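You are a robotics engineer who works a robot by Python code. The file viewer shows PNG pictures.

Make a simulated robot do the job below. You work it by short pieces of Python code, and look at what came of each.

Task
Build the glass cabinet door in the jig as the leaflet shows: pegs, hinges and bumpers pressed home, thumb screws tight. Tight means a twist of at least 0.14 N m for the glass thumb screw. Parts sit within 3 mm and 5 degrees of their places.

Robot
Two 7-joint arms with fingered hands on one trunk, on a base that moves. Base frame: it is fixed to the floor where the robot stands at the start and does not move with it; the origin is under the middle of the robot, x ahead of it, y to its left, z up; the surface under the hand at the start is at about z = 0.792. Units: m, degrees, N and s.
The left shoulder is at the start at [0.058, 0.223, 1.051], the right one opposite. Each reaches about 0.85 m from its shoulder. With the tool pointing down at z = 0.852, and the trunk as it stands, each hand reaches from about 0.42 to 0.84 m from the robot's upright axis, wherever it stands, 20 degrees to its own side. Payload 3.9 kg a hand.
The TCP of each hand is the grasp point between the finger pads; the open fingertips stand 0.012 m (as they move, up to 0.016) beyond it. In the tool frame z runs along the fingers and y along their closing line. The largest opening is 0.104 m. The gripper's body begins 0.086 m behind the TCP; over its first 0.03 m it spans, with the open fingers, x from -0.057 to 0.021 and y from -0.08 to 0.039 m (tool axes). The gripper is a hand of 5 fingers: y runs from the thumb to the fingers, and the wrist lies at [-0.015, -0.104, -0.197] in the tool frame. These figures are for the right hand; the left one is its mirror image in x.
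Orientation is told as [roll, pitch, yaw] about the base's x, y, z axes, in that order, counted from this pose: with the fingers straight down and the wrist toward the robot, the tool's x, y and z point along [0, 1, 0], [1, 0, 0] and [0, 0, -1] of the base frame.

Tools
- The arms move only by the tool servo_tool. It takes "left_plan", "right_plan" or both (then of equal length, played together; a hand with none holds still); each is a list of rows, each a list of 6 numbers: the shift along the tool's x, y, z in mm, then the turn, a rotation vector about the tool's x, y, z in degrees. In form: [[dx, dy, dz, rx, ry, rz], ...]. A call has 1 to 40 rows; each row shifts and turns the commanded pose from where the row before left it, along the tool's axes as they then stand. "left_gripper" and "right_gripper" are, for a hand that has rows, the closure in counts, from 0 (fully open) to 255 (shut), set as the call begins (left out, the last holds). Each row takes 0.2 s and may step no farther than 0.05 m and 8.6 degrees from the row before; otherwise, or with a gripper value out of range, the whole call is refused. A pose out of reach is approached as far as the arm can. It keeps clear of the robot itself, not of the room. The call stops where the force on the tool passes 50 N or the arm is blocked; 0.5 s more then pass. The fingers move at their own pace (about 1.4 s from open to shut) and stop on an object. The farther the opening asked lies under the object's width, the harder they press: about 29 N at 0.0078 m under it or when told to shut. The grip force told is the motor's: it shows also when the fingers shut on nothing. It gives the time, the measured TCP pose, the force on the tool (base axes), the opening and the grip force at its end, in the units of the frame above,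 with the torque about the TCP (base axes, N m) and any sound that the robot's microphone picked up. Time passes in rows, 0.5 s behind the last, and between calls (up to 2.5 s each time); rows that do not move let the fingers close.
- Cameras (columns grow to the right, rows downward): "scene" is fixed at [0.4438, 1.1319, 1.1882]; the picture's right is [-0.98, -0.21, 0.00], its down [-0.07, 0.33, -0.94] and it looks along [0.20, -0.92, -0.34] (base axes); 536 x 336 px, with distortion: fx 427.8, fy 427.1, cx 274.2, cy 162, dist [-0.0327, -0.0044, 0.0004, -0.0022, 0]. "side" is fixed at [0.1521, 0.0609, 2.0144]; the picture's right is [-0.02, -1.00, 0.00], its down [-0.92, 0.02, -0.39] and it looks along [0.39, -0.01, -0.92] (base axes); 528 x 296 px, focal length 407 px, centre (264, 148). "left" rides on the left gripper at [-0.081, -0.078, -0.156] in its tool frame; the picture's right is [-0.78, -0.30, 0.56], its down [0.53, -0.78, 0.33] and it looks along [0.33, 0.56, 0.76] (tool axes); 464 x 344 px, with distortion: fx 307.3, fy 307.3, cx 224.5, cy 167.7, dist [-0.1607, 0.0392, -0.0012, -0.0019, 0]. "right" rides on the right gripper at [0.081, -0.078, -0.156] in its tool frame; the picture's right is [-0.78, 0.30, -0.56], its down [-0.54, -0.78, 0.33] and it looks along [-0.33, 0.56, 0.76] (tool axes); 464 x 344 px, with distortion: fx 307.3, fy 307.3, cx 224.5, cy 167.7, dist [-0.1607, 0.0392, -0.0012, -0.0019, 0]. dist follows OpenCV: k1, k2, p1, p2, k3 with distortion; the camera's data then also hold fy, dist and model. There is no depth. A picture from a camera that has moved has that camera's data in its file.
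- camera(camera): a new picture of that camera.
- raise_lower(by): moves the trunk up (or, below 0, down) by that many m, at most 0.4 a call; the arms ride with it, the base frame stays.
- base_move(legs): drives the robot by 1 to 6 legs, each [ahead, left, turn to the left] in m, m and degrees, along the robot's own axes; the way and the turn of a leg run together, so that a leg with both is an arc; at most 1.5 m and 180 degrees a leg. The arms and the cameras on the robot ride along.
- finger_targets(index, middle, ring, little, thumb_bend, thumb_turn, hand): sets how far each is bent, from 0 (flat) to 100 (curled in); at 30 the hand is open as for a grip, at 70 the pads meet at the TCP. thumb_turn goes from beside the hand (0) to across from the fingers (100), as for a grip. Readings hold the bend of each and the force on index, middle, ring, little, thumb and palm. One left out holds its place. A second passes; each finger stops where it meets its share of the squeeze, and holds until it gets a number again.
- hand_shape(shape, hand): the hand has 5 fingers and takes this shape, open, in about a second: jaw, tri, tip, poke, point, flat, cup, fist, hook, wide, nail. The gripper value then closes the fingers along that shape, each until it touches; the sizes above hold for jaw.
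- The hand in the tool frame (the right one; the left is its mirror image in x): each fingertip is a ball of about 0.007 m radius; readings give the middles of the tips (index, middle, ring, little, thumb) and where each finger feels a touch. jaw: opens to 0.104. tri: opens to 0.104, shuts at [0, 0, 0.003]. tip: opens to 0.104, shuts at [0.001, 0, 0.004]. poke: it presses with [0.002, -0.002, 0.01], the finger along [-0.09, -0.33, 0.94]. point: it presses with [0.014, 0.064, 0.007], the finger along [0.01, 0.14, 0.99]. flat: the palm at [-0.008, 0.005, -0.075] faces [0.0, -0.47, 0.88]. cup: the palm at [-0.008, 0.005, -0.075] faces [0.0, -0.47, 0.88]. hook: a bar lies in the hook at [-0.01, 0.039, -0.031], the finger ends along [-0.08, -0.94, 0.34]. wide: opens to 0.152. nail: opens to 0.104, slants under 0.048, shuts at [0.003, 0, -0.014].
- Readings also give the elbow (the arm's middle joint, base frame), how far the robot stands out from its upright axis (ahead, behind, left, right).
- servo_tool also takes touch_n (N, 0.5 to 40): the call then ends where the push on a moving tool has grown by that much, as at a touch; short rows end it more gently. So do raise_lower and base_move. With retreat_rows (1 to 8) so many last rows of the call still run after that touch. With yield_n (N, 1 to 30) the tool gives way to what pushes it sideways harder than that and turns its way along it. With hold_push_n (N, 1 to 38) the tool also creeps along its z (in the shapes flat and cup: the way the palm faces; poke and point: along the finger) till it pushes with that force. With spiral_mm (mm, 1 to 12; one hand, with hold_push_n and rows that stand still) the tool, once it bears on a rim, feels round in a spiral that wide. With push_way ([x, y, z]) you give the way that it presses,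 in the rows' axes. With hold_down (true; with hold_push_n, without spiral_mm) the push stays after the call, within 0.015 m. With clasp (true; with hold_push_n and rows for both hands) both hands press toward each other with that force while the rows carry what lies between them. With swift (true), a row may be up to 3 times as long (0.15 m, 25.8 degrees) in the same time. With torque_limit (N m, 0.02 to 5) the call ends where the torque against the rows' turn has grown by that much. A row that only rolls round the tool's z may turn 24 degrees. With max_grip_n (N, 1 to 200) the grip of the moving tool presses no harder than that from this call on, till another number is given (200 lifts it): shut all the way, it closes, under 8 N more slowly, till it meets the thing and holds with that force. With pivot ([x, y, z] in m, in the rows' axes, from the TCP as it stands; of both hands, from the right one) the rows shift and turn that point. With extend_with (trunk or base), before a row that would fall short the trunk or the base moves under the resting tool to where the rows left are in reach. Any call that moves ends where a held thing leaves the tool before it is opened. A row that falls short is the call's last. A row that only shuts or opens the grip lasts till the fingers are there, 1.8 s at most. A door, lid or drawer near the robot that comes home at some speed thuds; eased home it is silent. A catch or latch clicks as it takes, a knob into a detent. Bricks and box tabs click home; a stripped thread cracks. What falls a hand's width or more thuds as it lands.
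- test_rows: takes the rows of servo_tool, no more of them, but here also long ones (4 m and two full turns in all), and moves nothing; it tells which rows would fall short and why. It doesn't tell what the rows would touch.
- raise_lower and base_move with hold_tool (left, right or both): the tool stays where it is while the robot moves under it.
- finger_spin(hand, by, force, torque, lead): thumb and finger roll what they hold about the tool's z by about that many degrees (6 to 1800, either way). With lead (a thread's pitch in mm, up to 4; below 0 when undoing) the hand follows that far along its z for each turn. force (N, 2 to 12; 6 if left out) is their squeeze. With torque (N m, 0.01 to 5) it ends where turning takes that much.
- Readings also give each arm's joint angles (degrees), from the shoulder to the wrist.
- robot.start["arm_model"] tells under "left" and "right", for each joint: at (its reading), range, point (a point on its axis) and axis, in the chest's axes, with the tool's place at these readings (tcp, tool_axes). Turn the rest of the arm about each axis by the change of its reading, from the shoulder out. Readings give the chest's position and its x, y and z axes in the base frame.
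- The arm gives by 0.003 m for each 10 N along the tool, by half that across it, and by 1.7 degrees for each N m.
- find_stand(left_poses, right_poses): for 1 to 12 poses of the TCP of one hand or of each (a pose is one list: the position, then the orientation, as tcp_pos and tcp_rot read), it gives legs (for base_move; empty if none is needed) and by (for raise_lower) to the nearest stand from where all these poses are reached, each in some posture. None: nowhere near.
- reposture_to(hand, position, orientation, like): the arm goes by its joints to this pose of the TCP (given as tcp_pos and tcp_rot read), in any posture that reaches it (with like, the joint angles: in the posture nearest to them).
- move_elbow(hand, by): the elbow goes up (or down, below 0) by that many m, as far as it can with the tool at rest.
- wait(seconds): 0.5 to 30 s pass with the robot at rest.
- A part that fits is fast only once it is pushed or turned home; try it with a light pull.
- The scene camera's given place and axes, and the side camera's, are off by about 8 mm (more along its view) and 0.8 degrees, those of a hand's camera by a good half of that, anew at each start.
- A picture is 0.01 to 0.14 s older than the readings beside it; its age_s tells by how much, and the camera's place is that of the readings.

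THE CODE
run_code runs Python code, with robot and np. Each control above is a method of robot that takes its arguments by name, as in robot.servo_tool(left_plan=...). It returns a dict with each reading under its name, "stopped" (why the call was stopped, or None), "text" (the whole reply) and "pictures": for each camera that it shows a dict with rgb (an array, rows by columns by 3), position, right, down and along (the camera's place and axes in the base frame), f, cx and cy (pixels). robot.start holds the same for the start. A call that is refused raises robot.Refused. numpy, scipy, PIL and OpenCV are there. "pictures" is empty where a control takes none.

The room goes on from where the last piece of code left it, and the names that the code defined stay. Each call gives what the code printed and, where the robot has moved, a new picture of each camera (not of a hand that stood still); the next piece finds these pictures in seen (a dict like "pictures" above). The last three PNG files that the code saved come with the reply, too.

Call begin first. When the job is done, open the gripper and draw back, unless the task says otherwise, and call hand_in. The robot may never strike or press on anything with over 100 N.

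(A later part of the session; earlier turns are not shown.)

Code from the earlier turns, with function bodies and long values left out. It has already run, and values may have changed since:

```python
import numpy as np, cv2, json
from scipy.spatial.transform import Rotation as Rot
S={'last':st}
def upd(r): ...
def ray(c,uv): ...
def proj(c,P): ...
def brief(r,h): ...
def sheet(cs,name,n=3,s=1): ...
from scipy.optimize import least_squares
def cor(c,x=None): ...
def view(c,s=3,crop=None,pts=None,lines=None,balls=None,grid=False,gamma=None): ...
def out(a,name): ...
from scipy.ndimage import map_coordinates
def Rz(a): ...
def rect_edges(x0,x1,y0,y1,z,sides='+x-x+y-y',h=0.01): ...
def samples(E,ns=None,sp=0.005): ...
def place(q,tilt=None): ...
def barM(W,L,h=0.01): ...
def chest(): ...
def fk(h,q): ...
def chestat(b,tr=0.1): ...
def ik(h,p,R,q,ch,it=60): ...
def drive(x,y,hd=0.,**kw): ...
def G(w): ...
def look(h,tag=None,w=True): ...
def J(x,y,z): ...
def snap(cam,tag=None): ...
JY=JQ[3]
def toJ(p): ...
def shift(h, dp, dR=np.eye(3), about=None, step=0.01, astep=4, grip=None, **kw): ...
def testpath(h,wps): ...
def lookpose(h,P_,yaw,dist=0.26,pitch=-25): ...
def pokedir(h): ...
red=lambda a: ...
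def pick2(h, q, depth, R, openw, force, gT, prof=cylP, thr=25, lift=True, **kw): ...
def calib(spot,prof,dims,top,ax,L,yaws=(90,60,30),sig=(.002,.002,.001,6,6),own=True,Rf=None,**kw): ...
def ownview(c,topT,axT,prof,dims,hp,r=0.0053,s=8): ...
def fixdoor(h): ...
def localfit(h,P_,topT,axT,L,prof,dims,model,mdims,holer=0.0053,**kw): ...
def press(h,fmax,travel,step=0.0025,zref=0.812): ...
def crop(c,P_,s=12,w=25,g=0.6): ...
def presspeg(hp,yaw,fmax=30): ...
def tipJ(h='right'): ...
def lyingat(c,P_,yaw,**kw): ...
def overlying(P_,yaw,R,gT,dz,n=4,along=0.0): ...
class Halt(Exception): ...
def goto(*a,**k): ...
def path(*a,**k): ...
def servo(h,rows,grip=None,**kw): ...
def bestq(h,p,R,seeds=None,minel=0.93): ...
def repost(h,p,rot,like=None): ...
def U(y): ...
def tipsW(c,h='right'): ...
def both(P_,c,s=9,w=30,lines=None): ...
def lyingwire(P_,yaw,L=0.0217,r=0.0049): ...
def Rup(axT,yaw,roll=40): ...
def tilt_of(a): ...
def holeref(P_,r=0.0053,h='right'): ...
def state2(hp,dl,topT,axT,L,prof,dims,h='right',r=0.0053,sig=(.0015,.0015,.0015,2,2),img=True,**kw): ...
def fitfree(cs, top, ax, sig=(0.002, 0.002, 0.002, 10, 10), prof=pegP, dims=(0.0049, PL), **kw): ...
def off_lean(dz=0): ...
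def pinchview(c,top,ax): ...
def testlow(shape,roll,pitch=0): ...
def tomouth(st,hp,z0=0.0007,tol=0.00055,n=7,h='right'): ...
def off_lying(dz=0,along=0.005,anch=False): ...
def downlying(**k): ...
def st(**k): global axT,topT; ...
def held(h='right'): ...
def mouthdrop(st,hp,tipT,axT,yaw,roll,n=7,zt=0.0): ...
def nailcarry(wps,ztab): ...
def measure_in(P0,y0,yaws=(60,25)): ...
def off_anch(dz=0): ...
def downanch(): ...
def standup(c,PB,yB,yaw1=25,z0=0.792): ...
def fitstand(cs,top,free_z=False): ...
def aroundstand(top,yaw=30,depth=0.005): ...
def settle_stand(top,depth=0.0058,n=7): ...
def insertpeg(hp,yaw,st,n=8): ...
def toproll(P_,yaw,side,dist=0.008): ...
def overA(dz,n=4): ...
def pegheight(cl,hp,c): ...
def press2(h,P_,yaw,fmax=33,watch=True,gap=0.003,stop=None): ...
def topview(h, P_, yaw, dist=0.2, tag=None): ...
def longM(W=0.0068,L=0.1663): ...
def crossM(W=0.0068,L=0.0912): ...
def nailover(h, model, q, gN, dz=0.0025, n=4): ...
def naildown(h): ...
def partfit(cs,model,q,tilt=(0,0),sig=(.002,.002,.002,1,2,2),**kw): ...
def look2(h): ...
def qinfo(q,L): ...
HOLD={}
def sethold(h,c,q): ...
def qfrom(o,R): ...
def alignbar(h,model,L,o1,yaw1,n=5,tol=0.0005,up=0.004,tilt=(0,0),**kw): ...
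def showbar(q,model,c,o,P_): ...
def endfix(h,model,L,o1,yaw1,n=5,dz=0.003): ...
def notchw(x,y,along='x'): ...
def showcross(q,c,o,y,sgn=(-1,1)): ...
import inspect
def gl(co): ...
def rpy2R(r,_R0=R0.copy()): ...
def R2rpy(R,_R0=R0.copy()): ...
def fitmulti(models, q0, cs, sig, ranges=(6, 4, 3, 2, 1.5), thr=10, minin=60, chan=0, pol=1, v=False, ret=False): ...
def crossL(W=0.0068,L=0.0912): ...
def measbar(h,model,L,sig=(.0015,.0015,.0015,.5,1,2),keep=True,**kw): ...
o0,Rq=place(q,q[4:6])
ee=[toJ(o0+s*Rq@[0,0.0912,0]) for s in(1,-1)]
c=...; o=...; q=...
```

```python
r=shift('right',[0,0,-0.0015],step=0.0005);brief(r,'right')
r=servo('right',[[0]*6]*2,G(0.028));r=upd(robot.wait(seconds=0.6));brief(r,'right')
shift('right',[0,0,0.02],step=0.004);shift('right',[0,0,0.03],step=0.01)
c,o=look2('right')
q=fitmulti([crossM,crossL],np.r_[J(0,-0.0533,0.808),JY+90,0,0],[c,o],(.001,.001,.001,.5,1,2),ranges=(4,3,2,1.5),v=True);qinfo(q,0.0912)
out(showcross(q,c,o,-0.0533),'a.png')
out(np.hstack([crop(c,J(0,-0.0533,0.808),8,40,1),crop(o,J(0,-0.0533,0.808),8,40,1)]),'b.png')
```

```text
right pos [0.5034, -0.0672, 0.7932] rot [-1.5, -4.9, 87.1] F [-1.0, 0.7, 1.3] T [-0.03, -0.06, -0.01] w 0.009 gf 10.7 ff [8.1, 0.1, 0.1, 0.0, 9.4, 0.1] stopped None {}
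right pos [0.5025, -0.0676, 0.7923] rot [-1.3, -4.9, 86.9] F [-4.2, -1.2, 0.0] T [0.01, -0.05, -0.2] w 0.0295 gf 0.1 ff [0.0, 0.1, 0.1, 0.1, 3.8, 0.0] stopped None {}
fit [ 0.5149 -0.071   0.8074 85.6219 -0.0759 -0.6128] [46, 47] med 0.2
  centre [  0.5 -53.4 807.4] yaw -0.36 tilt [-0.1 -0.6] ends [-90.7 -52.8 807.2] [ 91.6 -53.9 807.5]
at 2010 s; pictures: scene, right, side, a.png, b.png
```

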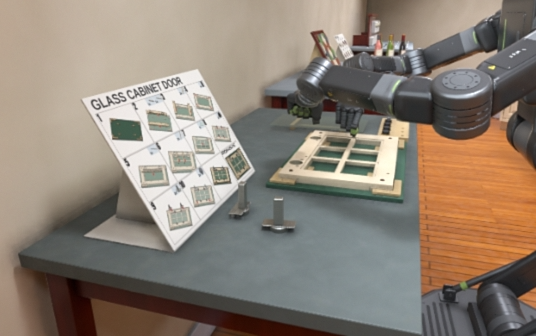

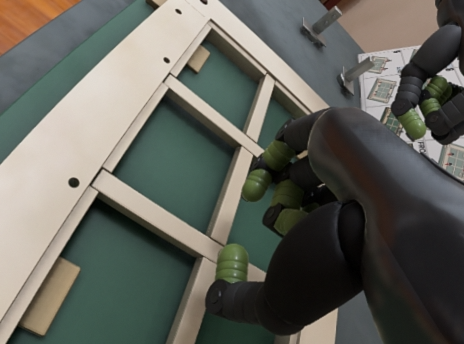

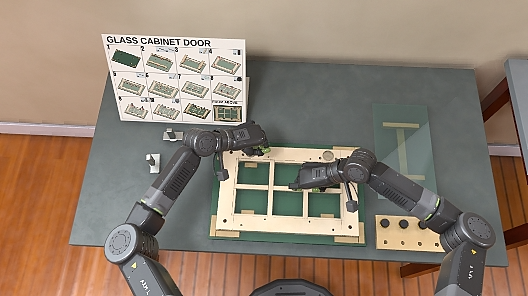

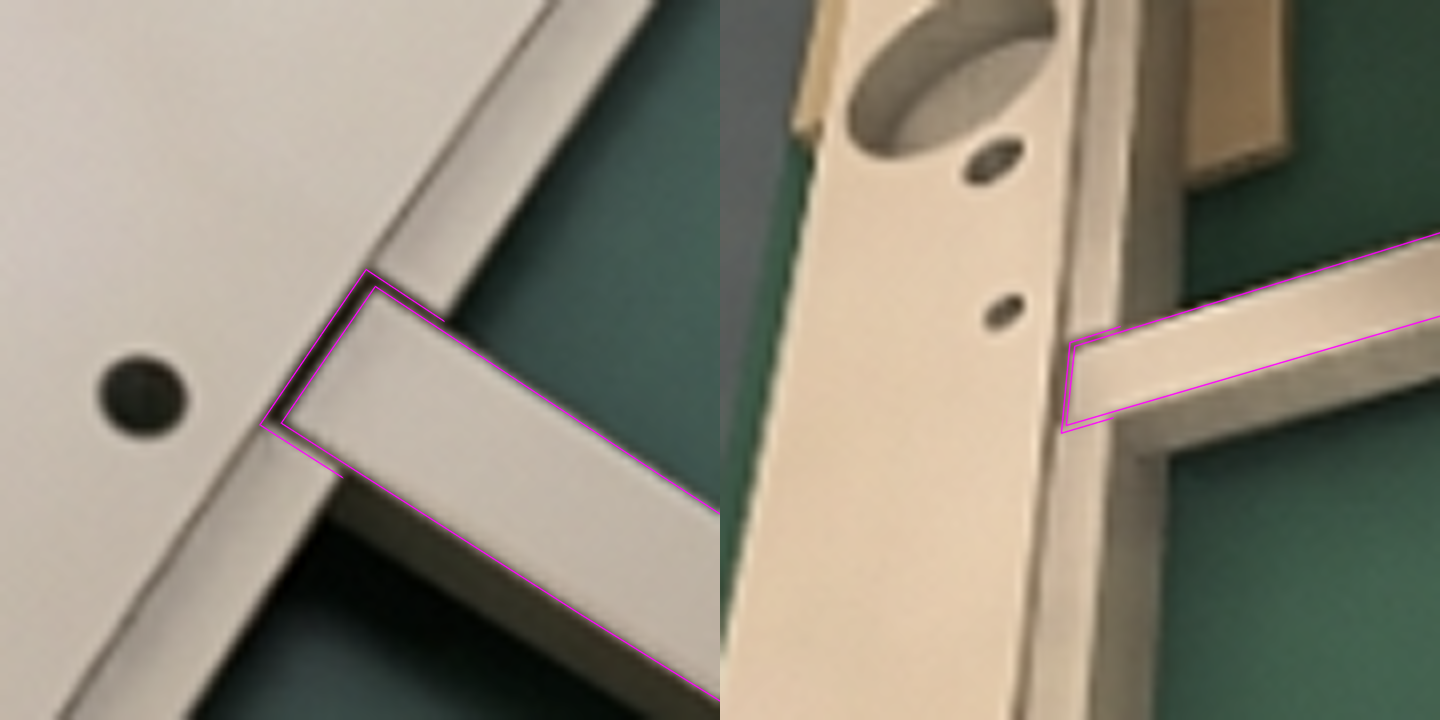

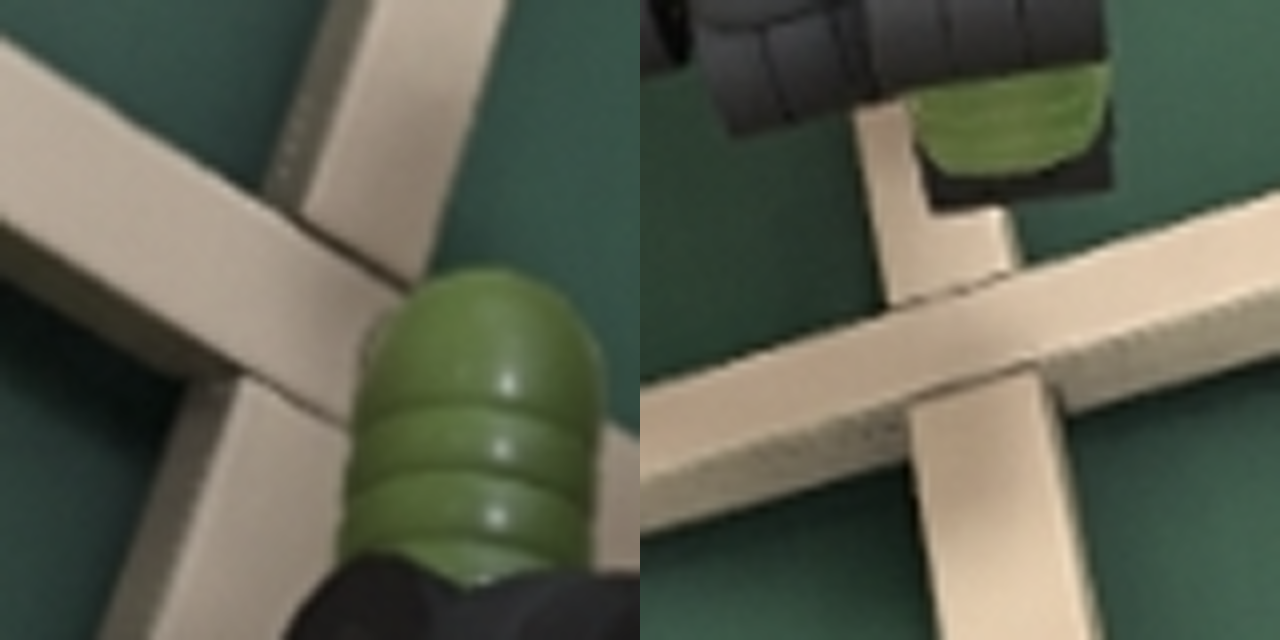

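```python
goto('left',[0.50,0.25,0.97],[0,0,-50],v=False)
goto('right',[0.52,-0.25,0.97],[0,0,60])
r=upd(robot.hand_shape(shape='wide',hand='right'));r=upd(robot.wait(seconds=0.7));print('wide',r['right_bend'],(np.array(r['right_fingertips'])*1000).round(0).tolist())
SP={}
for b in (0,5,10,15,20,30):
    r=upd(robot.finger_targets(index=b,middle=b,ring=b,little=b,thumb_bend=b,thumb_turn=100,hand='right'));T=np.array(r['right_fingertips']);SP[b]=T
    print(b,r['right_bend'],(T*1000).round(0).tolist(),'span',(np.linalg.norm((T[:4]-T[4])[:,1:],axis=1)*1000).round(0))
    if b==0: ca=snap('scene');cb=snap('right')
out(view(ca,6,(300,60,440,170)),'a.png');out(view(cb,2),'b.png')
```

```text
right pos [0.5171, -0.2488, 0.9721] rot [-0.3, -0.4, 60.0] F [-0.9, -0.6, -0.7] T [-0.02, 0.01, -0.01] w 0.0285 gf 0.1 ff [0.0, 0.1, 0.0, 0.0, 0.1, 0.0] stopped None {}
wide [14.0, 16.0, 13.0, 0.0, 0.0, 100.0] [[6.0, 82.0, -14.0], [-11.0, 83.0, -13.0], [-27.0, 84.0, -17.0], [-46.0, 79.0, -38.0], [0.0, -83.0, -16.0]]
0 [4.0, 17.0, 10.0, 0.0, 2.0, 95.0] [[11.0, 93.0, -22.0], [-11.0, 82.0, -7.0], [-32.0, 87.0, -16.0], [-55.0, 80.0, -40.0], [4.0, -81.0, -8.0]] span [174. 163. 168. 163.]
5 [10.0, 13.0, 7.0, 0.0, 11.0, 95.0] [[11.0, 87.0, -16.0], [-11.0, 87.0, -7.0], [-32.0, 90.0, -18.0], [-53.0, 76.0, -36.0], [2.0, -75.0, -5.0]] span [163. 163. 166. 154.]
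10 [11.0, 12.0, 10.0, 7.0, 22.0, 96.0] [[10.0, 84.0, -12.0], [-11.0, 89.0, -6.0], [-30.0, 86.0, -14.0], [-49.0, 72.0, -31.0], [4.0, -72.0, -2.0]] span [156. 161. 158. 146.]
15 [15.0, 15.0, 15.0, 14.0, 14.0, 100.0] [[9.0, 79.0, -8.0], [-12.0, 85.0, -4.0], [-30.0, 80.0, -9.0], [-49.0, 67.0, -27.0], [3.0, -71.0, -3.0]] span [151. 156. 151. 141.]
20 [22.0, 20.0, 20.0, 19.0, 22.0, 97.0] [[8.0, 71.0, -4.0], [-11.0, 76.0, 1.0], [-30.0, 74.0, -6.0], [-47.0, 65.0, -24.0], [-0.0, -68.0, -2.0]] span [139. 144. 142. 135.]
30 [30.0, 29.0, 30.0, 33.0, 30.0, 97.0] [[6.0, 61.0, 1.0], [-11.0, 60.0, 4.0], [-28.0, 60.0, -1.0], [-43.0, 55.0, -18.0], [-0.0, -60.0, 0.0]] span [121. 120. 120. 116.]
at 2024 s; pictures: scene, right, left, side, a.png, b.png
```

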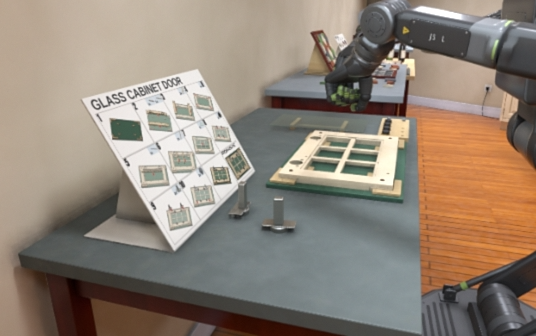

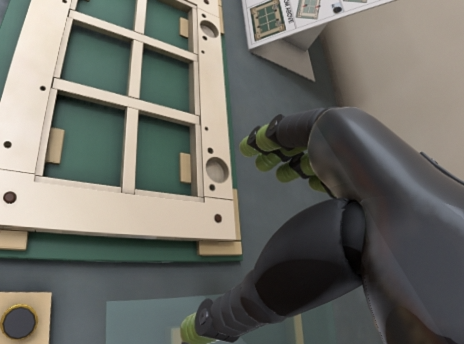

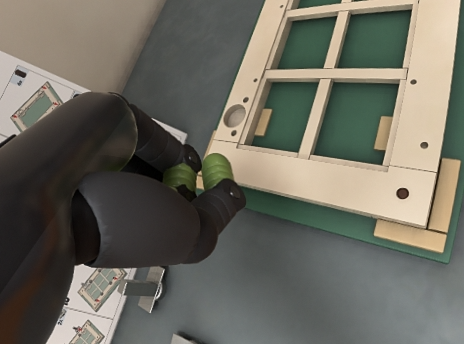

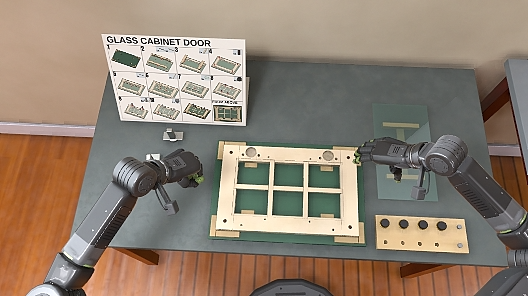

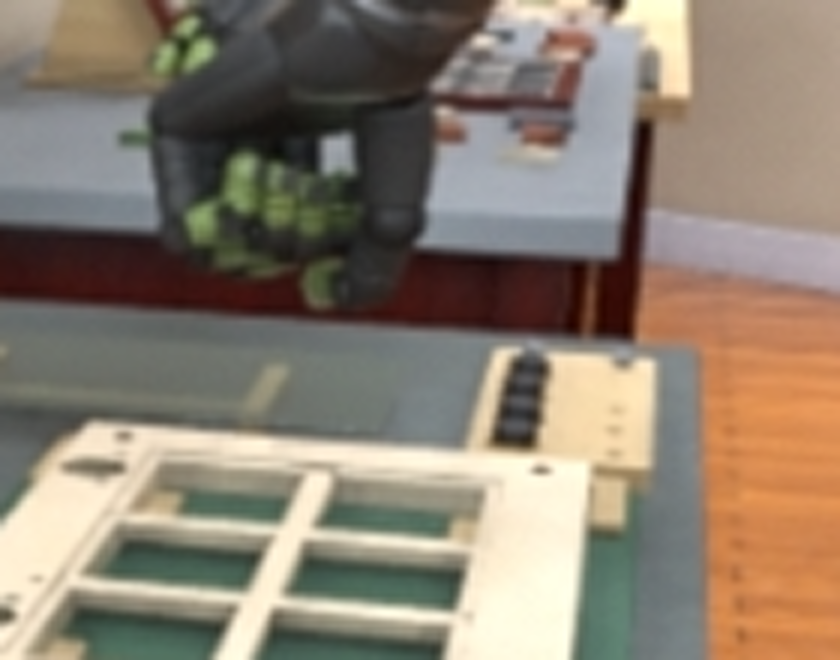

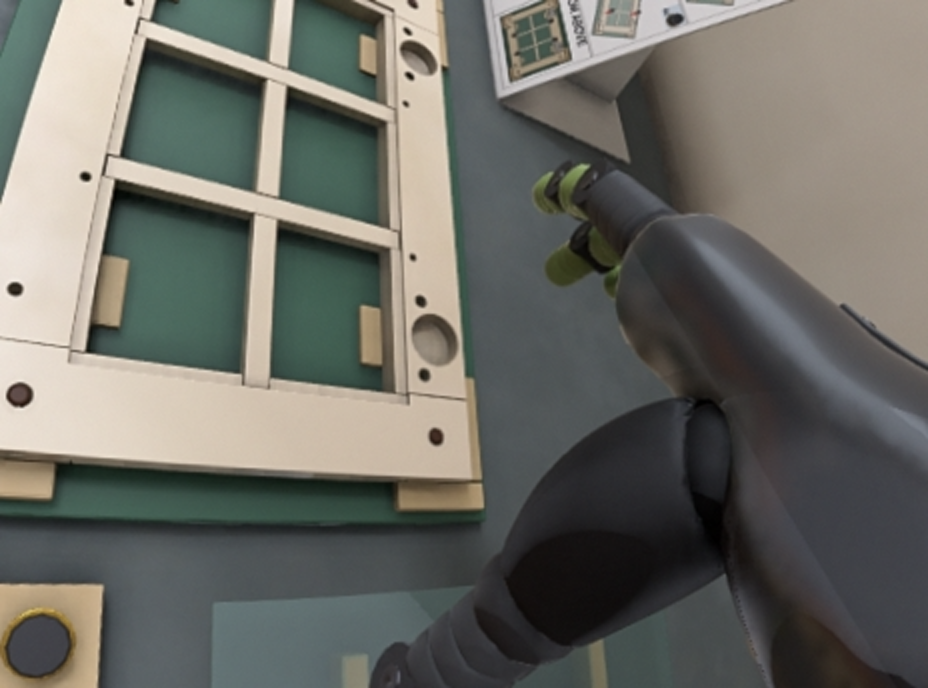

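```python
for sh in ('cup','hook','flat'):
    r=upd(robot.hand_shape(shape=sh,hand='right'));r=upd(robot.wait(seconds=1.0));print(sh,r['right_bend'],(np.array(r['right_fingertips'])*1000).round(0).tolist())
    SP[sh]=(np.array(r['right_fingertips']),snap('right'),snap('side'))
print(robot.start['arm_model']['right']['range'],robot.start['arm_model']['left']['range'])
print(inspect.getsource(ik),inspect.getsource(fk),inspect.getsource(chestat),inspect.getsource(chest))
sheet([SP[k][1] for k in('cup','hook','flat')],'a.png',3)
sheet([view(SP[k][2],5,(330,110,450,210)) for k in('cup','hook','flat')],'b.png',3)
```

```text
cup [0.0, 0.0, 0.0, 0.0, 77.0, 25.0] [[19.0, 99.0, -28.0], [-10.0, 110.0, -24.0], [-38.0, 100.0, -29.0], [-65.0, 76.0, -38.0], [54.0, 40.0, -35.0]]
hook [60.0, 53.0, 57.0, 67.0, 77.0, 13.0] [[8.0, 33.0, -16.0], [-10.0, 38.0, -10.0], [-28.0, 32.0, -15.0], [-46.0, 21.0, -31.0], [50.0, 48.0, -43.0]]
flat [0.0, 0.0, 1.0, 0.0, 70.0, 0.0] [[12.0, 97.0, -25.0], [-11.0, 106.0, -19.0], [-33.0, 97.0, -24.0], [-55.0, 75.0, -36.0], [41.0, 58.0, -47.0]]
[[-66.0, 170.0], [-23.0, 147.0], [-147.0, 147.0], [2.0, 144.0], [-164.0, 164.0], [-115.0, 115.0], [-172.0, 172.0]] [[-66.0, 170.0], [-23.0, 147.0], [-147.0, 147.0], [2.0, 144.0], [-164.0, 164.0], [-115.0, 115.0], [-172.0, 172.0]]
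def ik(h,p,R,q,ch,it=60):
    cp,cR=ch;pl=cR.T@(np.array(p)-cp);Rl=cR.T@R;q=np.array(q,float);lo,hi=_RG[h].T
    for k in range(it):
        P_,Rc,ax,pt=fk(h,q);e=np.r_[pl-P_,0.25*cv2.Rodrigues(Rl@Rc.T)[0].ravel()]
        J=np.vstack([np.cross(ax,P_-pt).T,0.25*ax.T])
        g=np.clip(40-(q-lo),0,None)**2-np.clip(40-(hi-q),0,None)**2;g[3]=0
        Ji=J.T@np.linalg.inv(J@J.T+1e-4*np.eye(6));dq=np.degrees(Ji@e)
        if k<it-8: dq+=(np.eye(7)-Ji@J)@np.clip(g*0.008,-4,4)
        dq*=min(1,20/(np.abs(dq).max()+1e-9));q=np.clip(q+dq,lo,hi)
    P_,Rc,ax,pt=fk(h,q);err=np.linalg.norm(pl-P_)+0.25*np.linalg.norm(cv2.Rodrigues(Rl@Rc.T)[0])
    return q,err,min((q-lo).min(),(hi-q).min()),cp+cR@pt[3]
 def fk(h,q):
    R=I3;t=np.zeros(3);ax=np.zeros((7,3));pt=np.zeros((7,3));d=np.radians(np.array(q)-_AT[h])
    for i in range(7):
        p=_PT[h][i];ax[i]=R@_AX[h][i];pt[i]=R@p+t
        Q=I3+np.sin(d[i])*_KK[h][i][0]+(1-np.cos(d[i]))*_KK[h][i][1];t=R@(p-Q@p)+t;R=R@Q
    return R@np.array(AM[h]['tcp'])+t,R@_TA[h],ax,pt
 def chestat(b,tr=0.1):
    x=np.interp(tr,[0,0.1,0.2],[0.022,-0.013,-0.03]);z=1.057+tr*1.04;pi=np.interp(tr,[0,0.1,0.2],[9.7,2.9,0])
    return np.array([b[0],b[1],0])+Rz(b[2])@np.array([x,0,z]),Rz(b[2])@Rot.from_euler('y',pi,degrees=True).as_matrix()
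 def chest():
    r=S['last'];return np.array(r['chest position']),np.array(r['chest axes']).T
at 2030 s; pictures: scene, right, side, a.png, b.png
```

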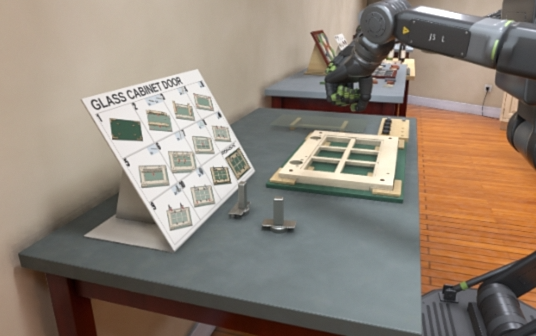

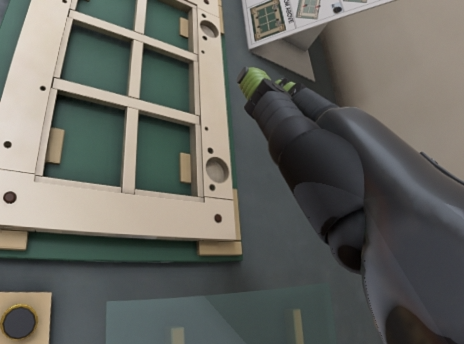

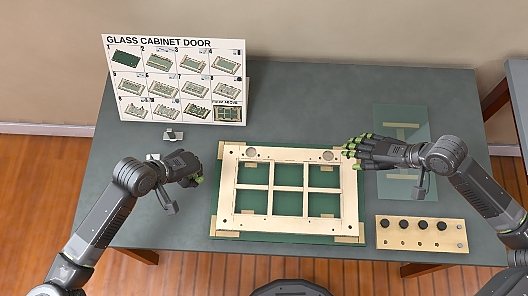

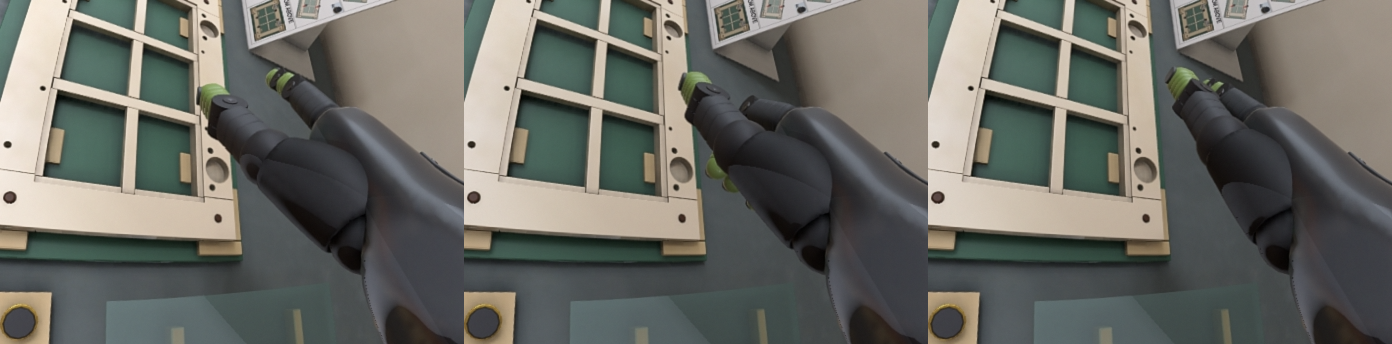

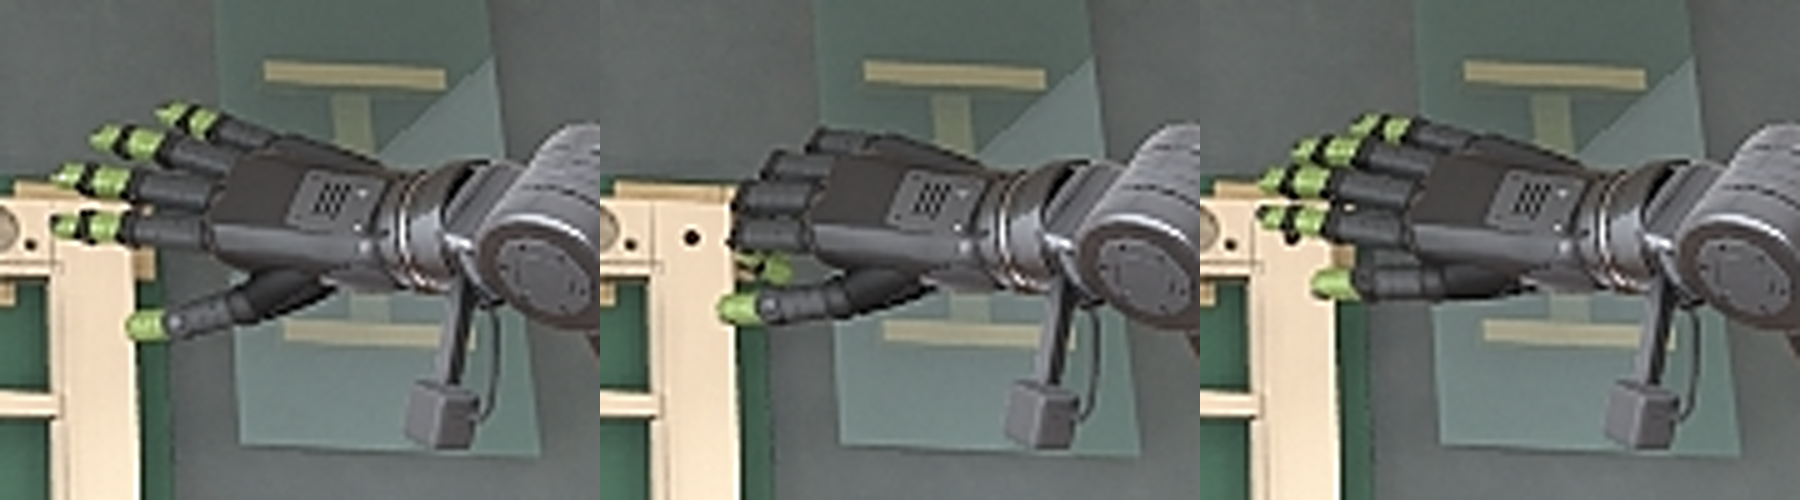

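```python
def cradle(h,cen,phi,alpha,out_=0.0,z=0.79,beta=0):
    # fingertip row centre beside the pane's long edge; phi = direction of the pane's long axis
    s=-1 if h=='right' else 1
    R=Rz(phi)@Rot.from_euler('y',beta,degrees=True).as_matrix()@rpy2R([0,alpha,90*s]);tip=np.array([0.011*s,0.059,0.003])
    P_=np.array([cen[0],cen[1],z])+Rz(phi)@np.array([0,s*(0.09+out_),0])
    return P_-R@tip,R
SEED2=[[60,40,-40,80,20,-90,150],[80,40,-60,80,60,-90,150],[50,60,-60,90,70,-80,120],[70,20,-20,70,0,-90,130],[90,40,-90,80,-90,80,-30],[90,60,-100,80,-70,80,-30],[70,30,-40,60,-140,80,-40]]
def bestq2(h,p,R,b,tr=0.1,seeds=None):
    best=None
    for s in seeds or SEED2:
        q,err,m,el=ik(h,p,R,s,chestat(b,tr),50);sc=m if err<0.001 else -err*1000
        if best is None or sc>best[0]: best=(sc,q,el)
    return best
for tr in(0.1,0.2):
  for al in(45,60):
    for bx in(0.1,0.2):
      for phi in(-4,21,45):
        o_=[bestq2(h,*cradle(h,(0.64,-0.39),phi,al),[bx,-0.39,0],tr) for h in('right','left')]
        print(tr,al,bx,phi,[(round(x[0]),x[1].round().astype(int).tolist(),round(x[2][2],2)) for x in o_])
```

```text
0.1 45 0.1 -4 [(45, [88, 23, -102, 74, -86, 68, -36], 1.13), (44, [87, 21, -101, 69, -85, 70, -47], 1.12)]
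0.1 45 0.1 21 [(38, [85, 15, -99, 56, -82, 74, -72], 1.12), (43, [82, 26, -95, 83, -97, 72, -11], 1.1)]
0.1 45 0.1 45 [(24, [83, 1, -93, 28, -84, 82, -108], 1.1), (42, [82, 26, -96, 92, -103, 73, 23], 1.1)]
0.1 45 0.2 -4 [(42, [82, 33, -96, 101, -99, 73, -17], 1.1), (43, [88, 31, -104, 97, -92, 67, -28], 1.13)]
0.1 45 0.2 21 [(45, [87, 28, -102, 88, -88, 70, -51], 1.13), (36, [90, 33, -107, 108, -100, 65, 8], 1.14)]
0.1 45 0.2 45 [(40, [86, 20, -100, 75, -85, 75, -81], 1.12), (30, [90, 29, -108, 114, -107, 68, 44], 1.14)]
0.1 60 0.1 -4 [(51, [77, 32, -88, 77, -86, 64, -45], 1.08), (51, [82, 29, -96, 69, -75, 63, -59], 1.1)]
0.1 60 0.1 21 [(40, [82, 18, -93, 47, -70, 75, -86], 1.1), (52, [77, 37, -90, 92, -97, 58, -15], 1.09)]
0.1 60 0.1 45 [(-31, [81, -7, -72, 2, 88, -92, 53], 1.1), (39, [88, 35, -107, 105, -113, 52, 34], 1.13)]
0.1 60 0.2 -4 [(40, [76, 43, -91, 104, -94, 60, -28], 1.09), (46, [83, 41, -100, 98, -84, 57, -41], 1.11)]
0.1 60 0.2 21 [(49, [82, 34, -97, 84, -76, 66, -67], 1.1), (29, [85, 44, -106, 115, -106, 51, 5], 1.12)]
0.1 60 0.2 45 [(36, [82, 20, -96, 61, -71, 79, -98], 1.1), (19, [84, 40, -107, 125, -128, 60, 51], 1.11)]
0.2 45 0.1 -4 [(39, [70, 16, -97, 56, -94, 64, -45], 1.15), (36, [70, 13, -96, 50, -92, 66, -58], 1.15)]
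0.2 45 0.1 21 [(26, [70, 3, -93, 28, -88, 70, -87], 1.15), (43, [70, 20, -99, 68, -99, 62, -19], 1.16)]
0.2 45 0.1 45 [(-36, [69, -11, -76, 2, 78, -74, 57], 1.16), (43, [70, 20, -100, 77, -108, 62, 17], 1.16)]
0.2 45 0.2 -4 [(46, [70, 28, -101, 87, -104, 62, -24], 1.16), (47, [70, 27, -100, 83, -102, 63, -35], 1.16)]
0.2 45 0.2 21 [(45, [70, 22, -99, 73, -96, 65, -59], 1.16), (44, [70, 29, -103, 94, -111, 62, 2], 1.16)]
0.2 45 0.2 45 [(36, [70, 13, -97, 57, -92, 70, -91], 1.15), (44, [68, 27, -103, 100, -119, 65, 36], 1.15)]
0.2 60 0.1 -4 [(47, [65, 24, -89, 59, -84, 57, -58], 1.14), (42, [66, 19, -88, 49, -80, 62, -72], 1.14)]
0.2 60 0.1 21 [(-13, [68, -4, -29, 2, 50, -76, 68], 1.16), (53, [65, 30, -93, 76, -98, 48, -25], 1.14)]
0.2 60 0.1 45 [(-78, [69, -7, -70, 2, 84, -83, 51], 1.16), (42, [66, 31, -98, 90, -122, 49, 25], 1.14)]
0.2 60 0.2 -4 [(52, [64, 37, -95, 89, -97, 50, -37], 1.14), (54, [64, 34, -93, 82, -91, 54, -51], 1.14)]
0.2 60 0.2 21 [(49, [65, 26, -91, 67, -82, 63, -77], 1.14), (44, [64, 40, -99, 100, -114, 46, -3], 1.15)]
0.2 60 0.2 45 [(32, [67, 9, -90, 36, -78, 77, -112], 1.14), (25, [68, 36, -109, 110, -139, 51, 48], 1.15)]
at 2030 s; pictures: none, as the robot has not moved
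```

```python
SD=[[85,25,-100,75,-86,68,-36],[85,20,-100,60,-80,75,-100],[88,30,-105,105,-115,65,50]]
cen=J(-0.063,0,0)[:2]
for tr in(0.1,0.2):
 for al in(35,50):
  for b in([0.0,-0.2,0],[0.1,-0.2,0],[0.0,-0.35,0],[0.1,-0.35,0],[0.0,-0.5,0],[0.05,-0.25,25],[0.05,-0.35,40]):
    o_=[bestq2(h,*cradle(h,cen,86,al,z=0.805),b,tr,SD) for h in('right','left')]
    print(tr,al,b,[(round(x[0]),x[1].round().astype(int).tolist(),x[2].round(2).tolist()) for x in o_])
```

```text
0.1 35 [0.0, -0.2, 0] [(-225, [82, -23, -103, 2, -85, 80, -136], [0.31, -0.28, 1.1]), (29, [93, 47, -109, 115, -96, 74, 64], [0.26, 0.25, 1.15])]
0.1 35 [0.1, -0.2, 0] [(5, [84, -18, -98, 56, -95, 80, -101], [0.43, -0.3, 1.11]), (9, [89, 54, -109, 135, -105, 77, 79], [0.33, 0.28, 1.14])]
0.1 35 [0.0, -0.35, 0] [(-389, [82, -23, -103, 7, -88, 76, -121], [0.31, -0.43, 1.1]), (33, [94, 69, -109, 111, -95, 74, 39], [0.16, 0.17, 1.15])]
0.1 35 [0.1, -0.35, 0] [(-286, [81, -23, -95, 29, -99, 85, -106], [0.41, -0.43, 1.1]), (13, [91, 83, -110, 131, -103, 75, 45], [0.18, 0.2, 1.15])]
0.1 35 [0.0, -0.5, 0] [(-554, [83, -18, -103, 24, -90, 78, -99], [0.33, -0.61, 1.1]), (40, [93, 80, -107, 95, -91, 75, 11], [0.1, 0.04, 1.15])]
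0.1 35 [0.05, -0.25, 25] [(28, [88, 5, -101, 62, -91, 78, -93], [0.47, -0.31, 1.13]), (39, [91, 27, -106, 104, -94, 76, 49], [0.19, 0.21, 1.15])]
0.1 35 [0.05, -0.35, 40] [(31, [88, 8, -101, 52, -89, 78, -91], [0.48, -0.31, 1.13]), (39, [93, 17, -108, 85, -88, 74, 23], [0.12, 0.1, 1.15])]
0.1 50 [0.0, -0.2, 0] [(-87, [86, -20, -102, 27, -75, 82, -127], [0.32, -0.29, 1.12]), (16, [88, 53, -106, 128, -118, 73, 77], [0.24, 0.27, 1.14])]
0.1 50 [0.1, -0.2, 0] [(-46, [83, -23, -98, 28, -79, 87, -122], [0.41, -0.28, 1.11]), (-32, [82, 58, -108, 144, -129, 81, 90], [0.31, 0.29, 1.12])]
0.1 50 [0.0, -0.35, 0] [(-342, [83, -23, -99, 6, -78, 81, -125], [0.31, -0.43, 1.11]), (20, [91, 79, -109, 124, -112, 64, 47], [0.11, 0.19, 1.15])]
0.1 50 [0.1, -0.35, 0] [(-276, [82, -23, -97, 22, -81, 86, -114], [0.41, -0.43, 1.1]), (3, [86, 94, -110, 141, -122, 65, 50], [0.12, 0.2, 1.15])]
0.1 50 [0.0, -0.5, 0] [(-559, [82, -23, -97, 2, -77, 84, -116], [0.31, -0.58, 1.1]), (38, [93, 92, -109, 106, -98, 60, 13], [0.03, 0.05, 1.15])]
0.1 50 [0.05, -0.25, 25] [(24, [86, 1, -99, 41, -76, 84, -112], [0.45, -0.29, 1.12]), (25, [89, 35, -106, 119, -113, 69, 60], [0.16, 0.24, 1.14])]
0.1 50 [0.05, -0.35, 40] [(26, [85, 3, -97, 29, -75, 84, -111], [0.46, -0.29, 1.11]), (43, [89, 29, -104, 101, -103, 64, 31], [0.06, 0.13, 1.14])]
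0.2 35 [0.0, -0.2, 0] [(-103, [72, -20, -111, 26, -87, 66, -122], [0.29, -0.3, 1.17]), (38, [75, 42, -109, 102, -106, 66, 61], [0.25, 0.23, 1.2])]
0.2 35 [0.1, -0.2, 0] [(-24, [68, -23, -101, 35, -103, 72, -113], [0.38, -0.28, 1.15]), (23, [71, 49, -111, 121, -119, 69, 76], [0.32, 0.26, 1.18])]
0.2 35 [0.0, -0.35, 0] [(-406, [67, -23, -106, 4, -92, 71, -122], [0.28, -0.43, 1.15]), (37, [76, 60, -110, 98, -101, 62, 38], [0.18, 0.15, 1.22])]
0.2 35 [0.1, -0.35, 0] [(-329, [67, -23, -106, 22, -99, 75, -108], [0.38, -0.43, 1.15]), (26, [72, 73, -111, 118, -113, 61, 48], [0.21, 0.18, 1.22])]
0.2 35 [0.0, -0.5, 0] [(-596, [70, -17, -110, 22, -93, 74, -99], [0.29, -0.61, 1.15]), (37, [76, 70, -110, 82, -90, 59, 9], [0.13, 0.02, 1.23])]
0.2 35 [0.05, -0.25, 25] [(20, [73, -3, -101, 42, -96, 70, -103], [0.42, -0.29, 1.17]), (38, [77, 23, -109, 91, -103, 68, 44], [0.19, 0.18, 1.19])]
0.2 35 [0.05, -0.35, 40] [(18, [72, -5, -100, 23, -91, 70, -106], [0.4, -0.28, 1.16]), (36, [77, 13, -108, 70, -95, 68, 17], [0.12, 0.07, 1.19])]
0.2 50 [0.0, -0.2, 0] [(-156, [73, -15, -104, 24, -77, 77, -129], [0.3, -0.32, 1.17]), (29, [73, 48, -110, 115, -130, 63, 77], [0.23, 0.25, 1.19])]
0.2 50 [0.1, -0.2, 0] [(-207, [67, -23, -106, 2, -79, 81, -137], [0.38, -0.28, 1.15]), (12, [65, 53, -112, 132, -145, 70, 89], [0.3, 0.27, 1.17])]
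0.2 50 [0.0, -0.35, 0] [(-327, [72, -16, -103, 25, -80, 73, -116], [0.3, -0.47, 1.16]), (33, [73, 69, -110, 111, -123, 51, 52], [0.13, 0.17, 1.22])]
0.2 50 [0.1, -0.35, 0] [(-345, [69, -18, -105, 22, -82, 78, -114], [0.39, -0.46, 1.15]), (17, [64, 81, -111, 127, -138, 51, 61], [0.17, 0.19, 1.23])]
0.2 50 [0.0, -0.5, 0] [(-483, [70, -19, -107, 26, -85, 66, -102], [0.29, -0.6, 1.16]), (37, [73, 80, -110, 94, -101, 42, 15], [0.08, 0.04, 1.24])]
0.2 50 [0.05, -0.25, 25] [(-17, [70, -17, -102, 2, -74, 80, -134], [0.37, -0.22, 1.16]), (38, [73, 32, -108, 106, -124, 61, 57], [0.15, 0.21, 1.18])]
0.2 50 [0.05, -0.35, 40] [(-38, [72, 0, -97, 22, -77, 75, -116], [0.42, -0.3, 1.16]), (39, [76, 24, -108, 87, -109, 54, 27], [0.07, 0.1, 1.19])]
at 2030 s; pictures: none, as the robot has not moved
```

```python
r=upd(robot.hand_shape(shape='jaw',hand='right'))
ims=[]
for b in (30,40,50):
    r=upd(robot.finger_targets(index=b,middle=b,ring=b,little=b,thumb_bend=30,thumb_turn=0,hand='right'));r=upd(robot.wait(seconds=1));T=np.array(r['right_fingertips'])
    print(b,r['right_bend'],(T*1000).round(1).tolist());c=snap('right');SP['j',b]=(T,c)
    ims.append(view(cor(c),4,(200,70,340,260),balls=[(c['tp']+c['tR']@t_,0.007) for t_ in T[:3]],grid=10,gamma=0.6))
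sheet(ims,'a.png',3)
```

```text
30 [31.0, 30.0, 30.0, 30.0, 30.0, 73.0] [[6.2, 58.2, 2.8], [-10.8, 59.9, 4.1], [-27.9, 60.3, -0.5], [-43.2, 57.5, -19.1], [40.4, -60.9, -5.9]]
40 [28.0, 40.0, 40.0, 41.0, 33.0, 49.0] [[6.9, 61.4, 2.4], [-11.7, 45.6, 3.8], [-26.7, 47.5, -0.9], [-43.1, 46.5, -14.1], [70.7, -55.1, -21.1]]
50 [50.0, 50.0, 50.0, 50.0, 34.0, 28.0] [[6.4, 33.3, 4.3], [-11.0, 34.0, 3.9], [-27.5, 33.8, -0.4], [-42.6, 36.8, -12.1], [94.2, -45.6, -44.6]]
at 2038 s; pictures: scene, right, side, a.png
```

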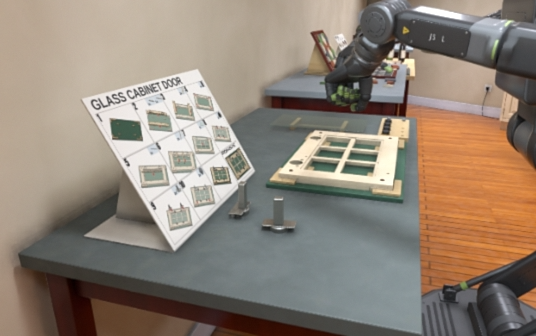

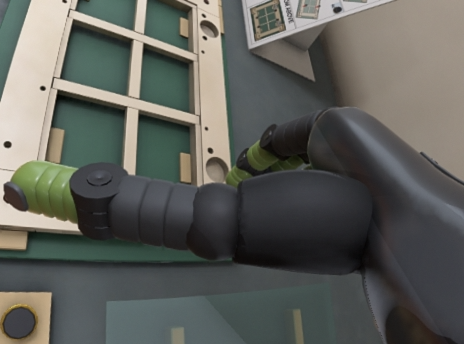

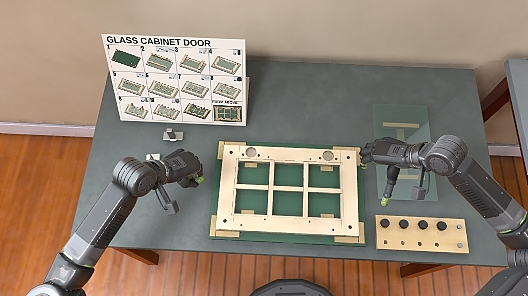

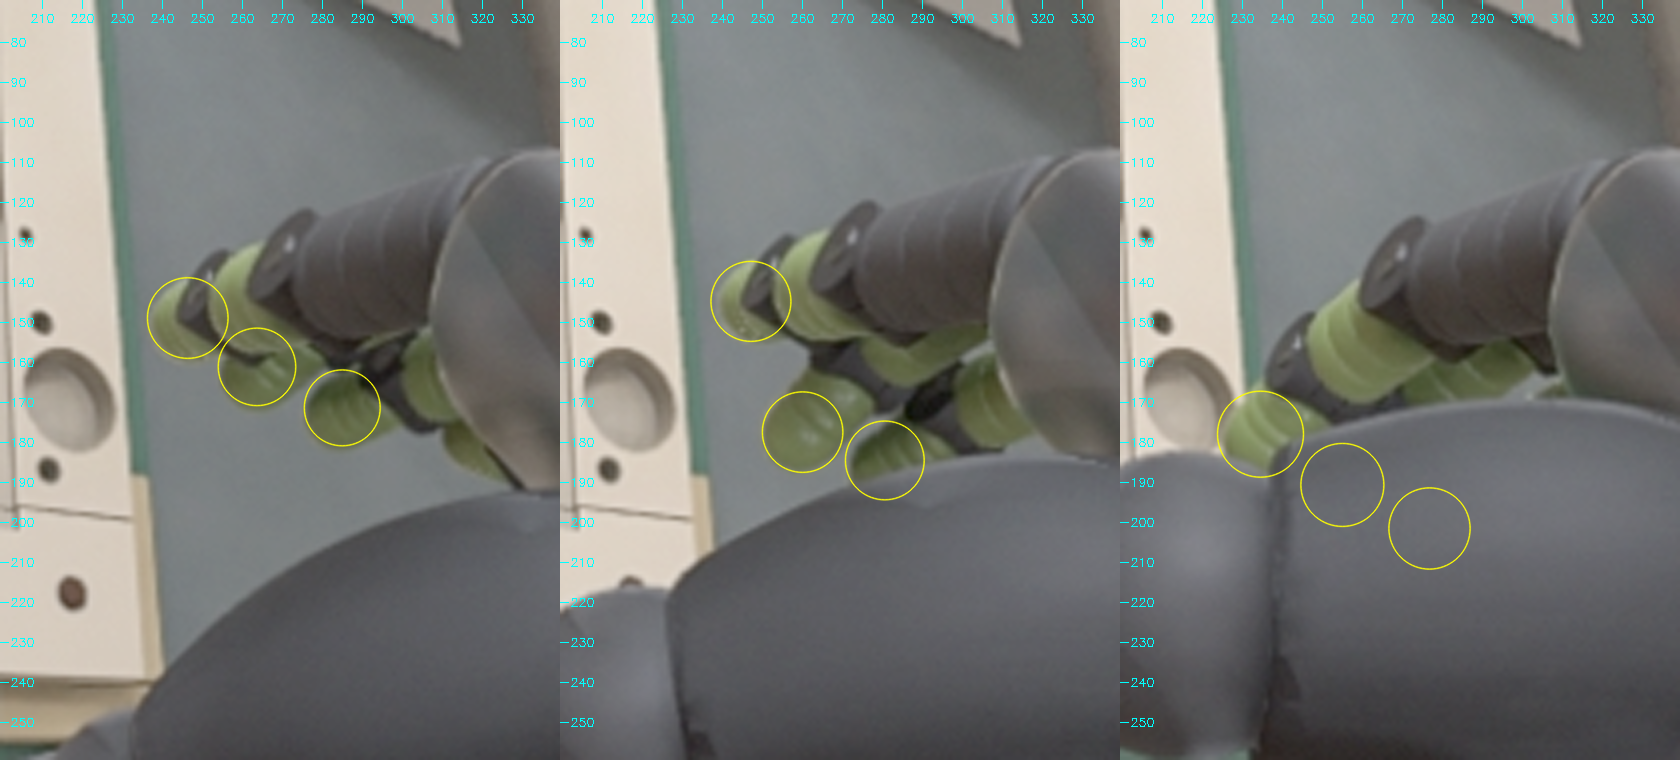

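```python
def toolray(c,uv,x):
    cc=cor(c);d=ray(cc,uv);o_=c['tR'].T@(cc['position']-c['tp']);d=c['tR'].T@np.array(d).ravel();return o_+d*(x-o_[0])/d[0]
for b,dip,pip in((30,(251.5,141),(270,133.5)),(50,(243,158),(267.5,135))):
    T,c=SP['j',b]
    for x in(0.013,0.015):
        a_,b_=toolray(c,dip,x),toolray(c,pip,x);d=T[0]-a_;d2=a_-b_
        print(b,x,(a_*1000).round(1),(b_*1000).round(1),'distal len %.1f inward %.0f'%(np.hypot(d[1],d[2])*1000,np.degrees(np.arctan2(-d[1],d[2]))),'middle len %.1f inward %.0f'%(np.hypot(d2[1],d2[2])*1000,np.degrees(np.arctan2(-d2[1],d2[2]))))
# look at the glass from above with a fist
r=upd(robot.hand_shape(shape='fist',hand='right'));r=upd(robot.wait(seconds=1.0))
GV=[]
for P_,yaw,dist,pit in(((0.64,-0.39,0.805),0,0.36,-5),((0.50,-0.39,0.805),10,0.25,-5),((0.64,-0.47,0.805),70,0.25,-20)):
    p,R=lookpose('right',P_,yaw,dist,pit);print(p.round(3),testpath('right',[(p,R)])[:60])
```

```text
30 0.013 [ 13.   51.4 -14. ] [ 13.   46.9 -33.2] distal len 18.1 inward -22 middle len 19.7 inward -13
30 0.015 [ 15.   47.6 -17.9] [ 15.   43.3 -36.6] distal len 23.3 inward -27 middle len 19.2 inward -13
50 0.013 [ 13.   38.7 -10.7] [ 13.   47.  -30.9] distal len 16.0 inward 20 middle len 21.9 inward 22
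50 0.015 [ 15.   35.3 -14.8] [ 15.   43.4 -34.4] distal len 19.2 inward 6 middle len 21.2 inward 22
[ 0.521 -0.484  0.96 ] every row is in reach
right fingertips at the last pose, as 
[ 0.46  -0.488  0.869] every row is in reach
right fingertips at the last pose, as 
[ 0.7   -0.568  0.853] right hand would fall short: row 7, 8, 9 (row 7: the arm is
at 2041 s; pictures: scene, right, side
```

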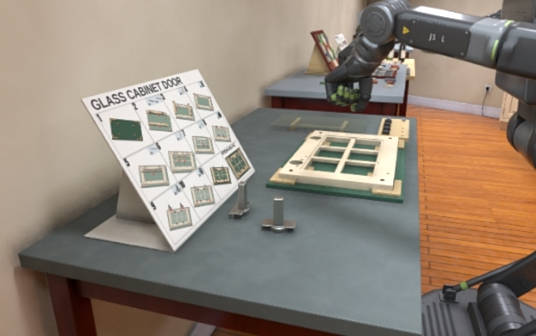

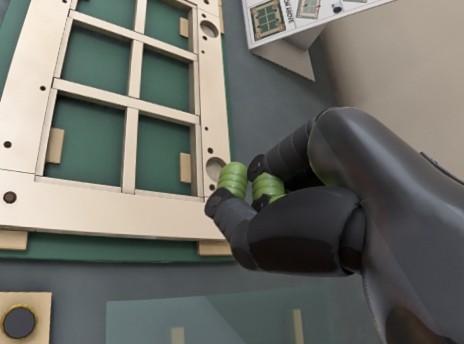

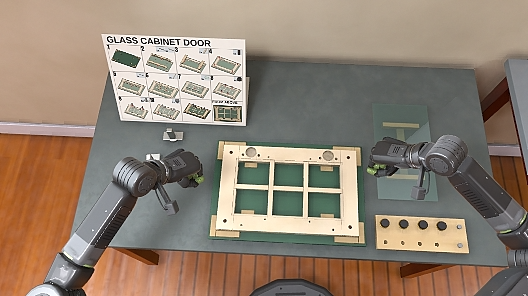

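```python
goto('left',[0.47,0.20,0.99],[0,0,-30],v=False)
goto('right',[0.50,-0.25,0.98],[0,0,30],v=False)
drive(0.12,-0.39)
GV=[]
for h,P_,yaw,dist,pit in(('right',(0.64,-0.39,0.805),10,0.38,-5),('right',(0.64,-0.45,0.805),70,0.27,-20),('left',(0.64,-0.33,0.805),-70,0.27,-20)):
    p,R=lookpose(h,P_,yaw,dist,pit)
    if goto(h,p,R,soft=True) is not None: GV.append(look(h))
sheet([view(cor(c),1,gamma=0.7) for c in GV],'a.png',3)
```

```text
base [ 0.1164 -0.3959  0.9   ] None {}
right pos [0.5242, -0.5027, 0.9746] rot [-0.3, -5.1, 10.0] F [0.2, -1.1, 0.4] T [0.04, -0.01, -0.01] w 0.0001 gf 0.1 ff [0.1, 0.0, 0.1, 0.0, 0.0, 0.0] stopped None {}
  !! off by 4.5 mm 0.3 deg {}
right pos [0.697, -0.5601, 0.8667] rot [0.3, -20.3, 70.1] F [0.0, -0.3, -0.2] T [0.01, 0.0, 0.0] w 0.0001 gf 0.0 ff [0.0, 0.0, 0.0, 0.1, 0.1, 0.0] stopped None {}
left pos [0.6937, -0.2137, 0.8721] rot [-0.1, -20.0, -69.9] F [-0.3, 0.2, 0.0] T [-0.02, -0.02, 0.02] w 0.0001 gf 0.1 ff [0.0, 0.0, 0.0, 0.1, 0.1, 0.0] stopped None {}
at 2053 s; pictures: scene, right, left, side, a.png
```

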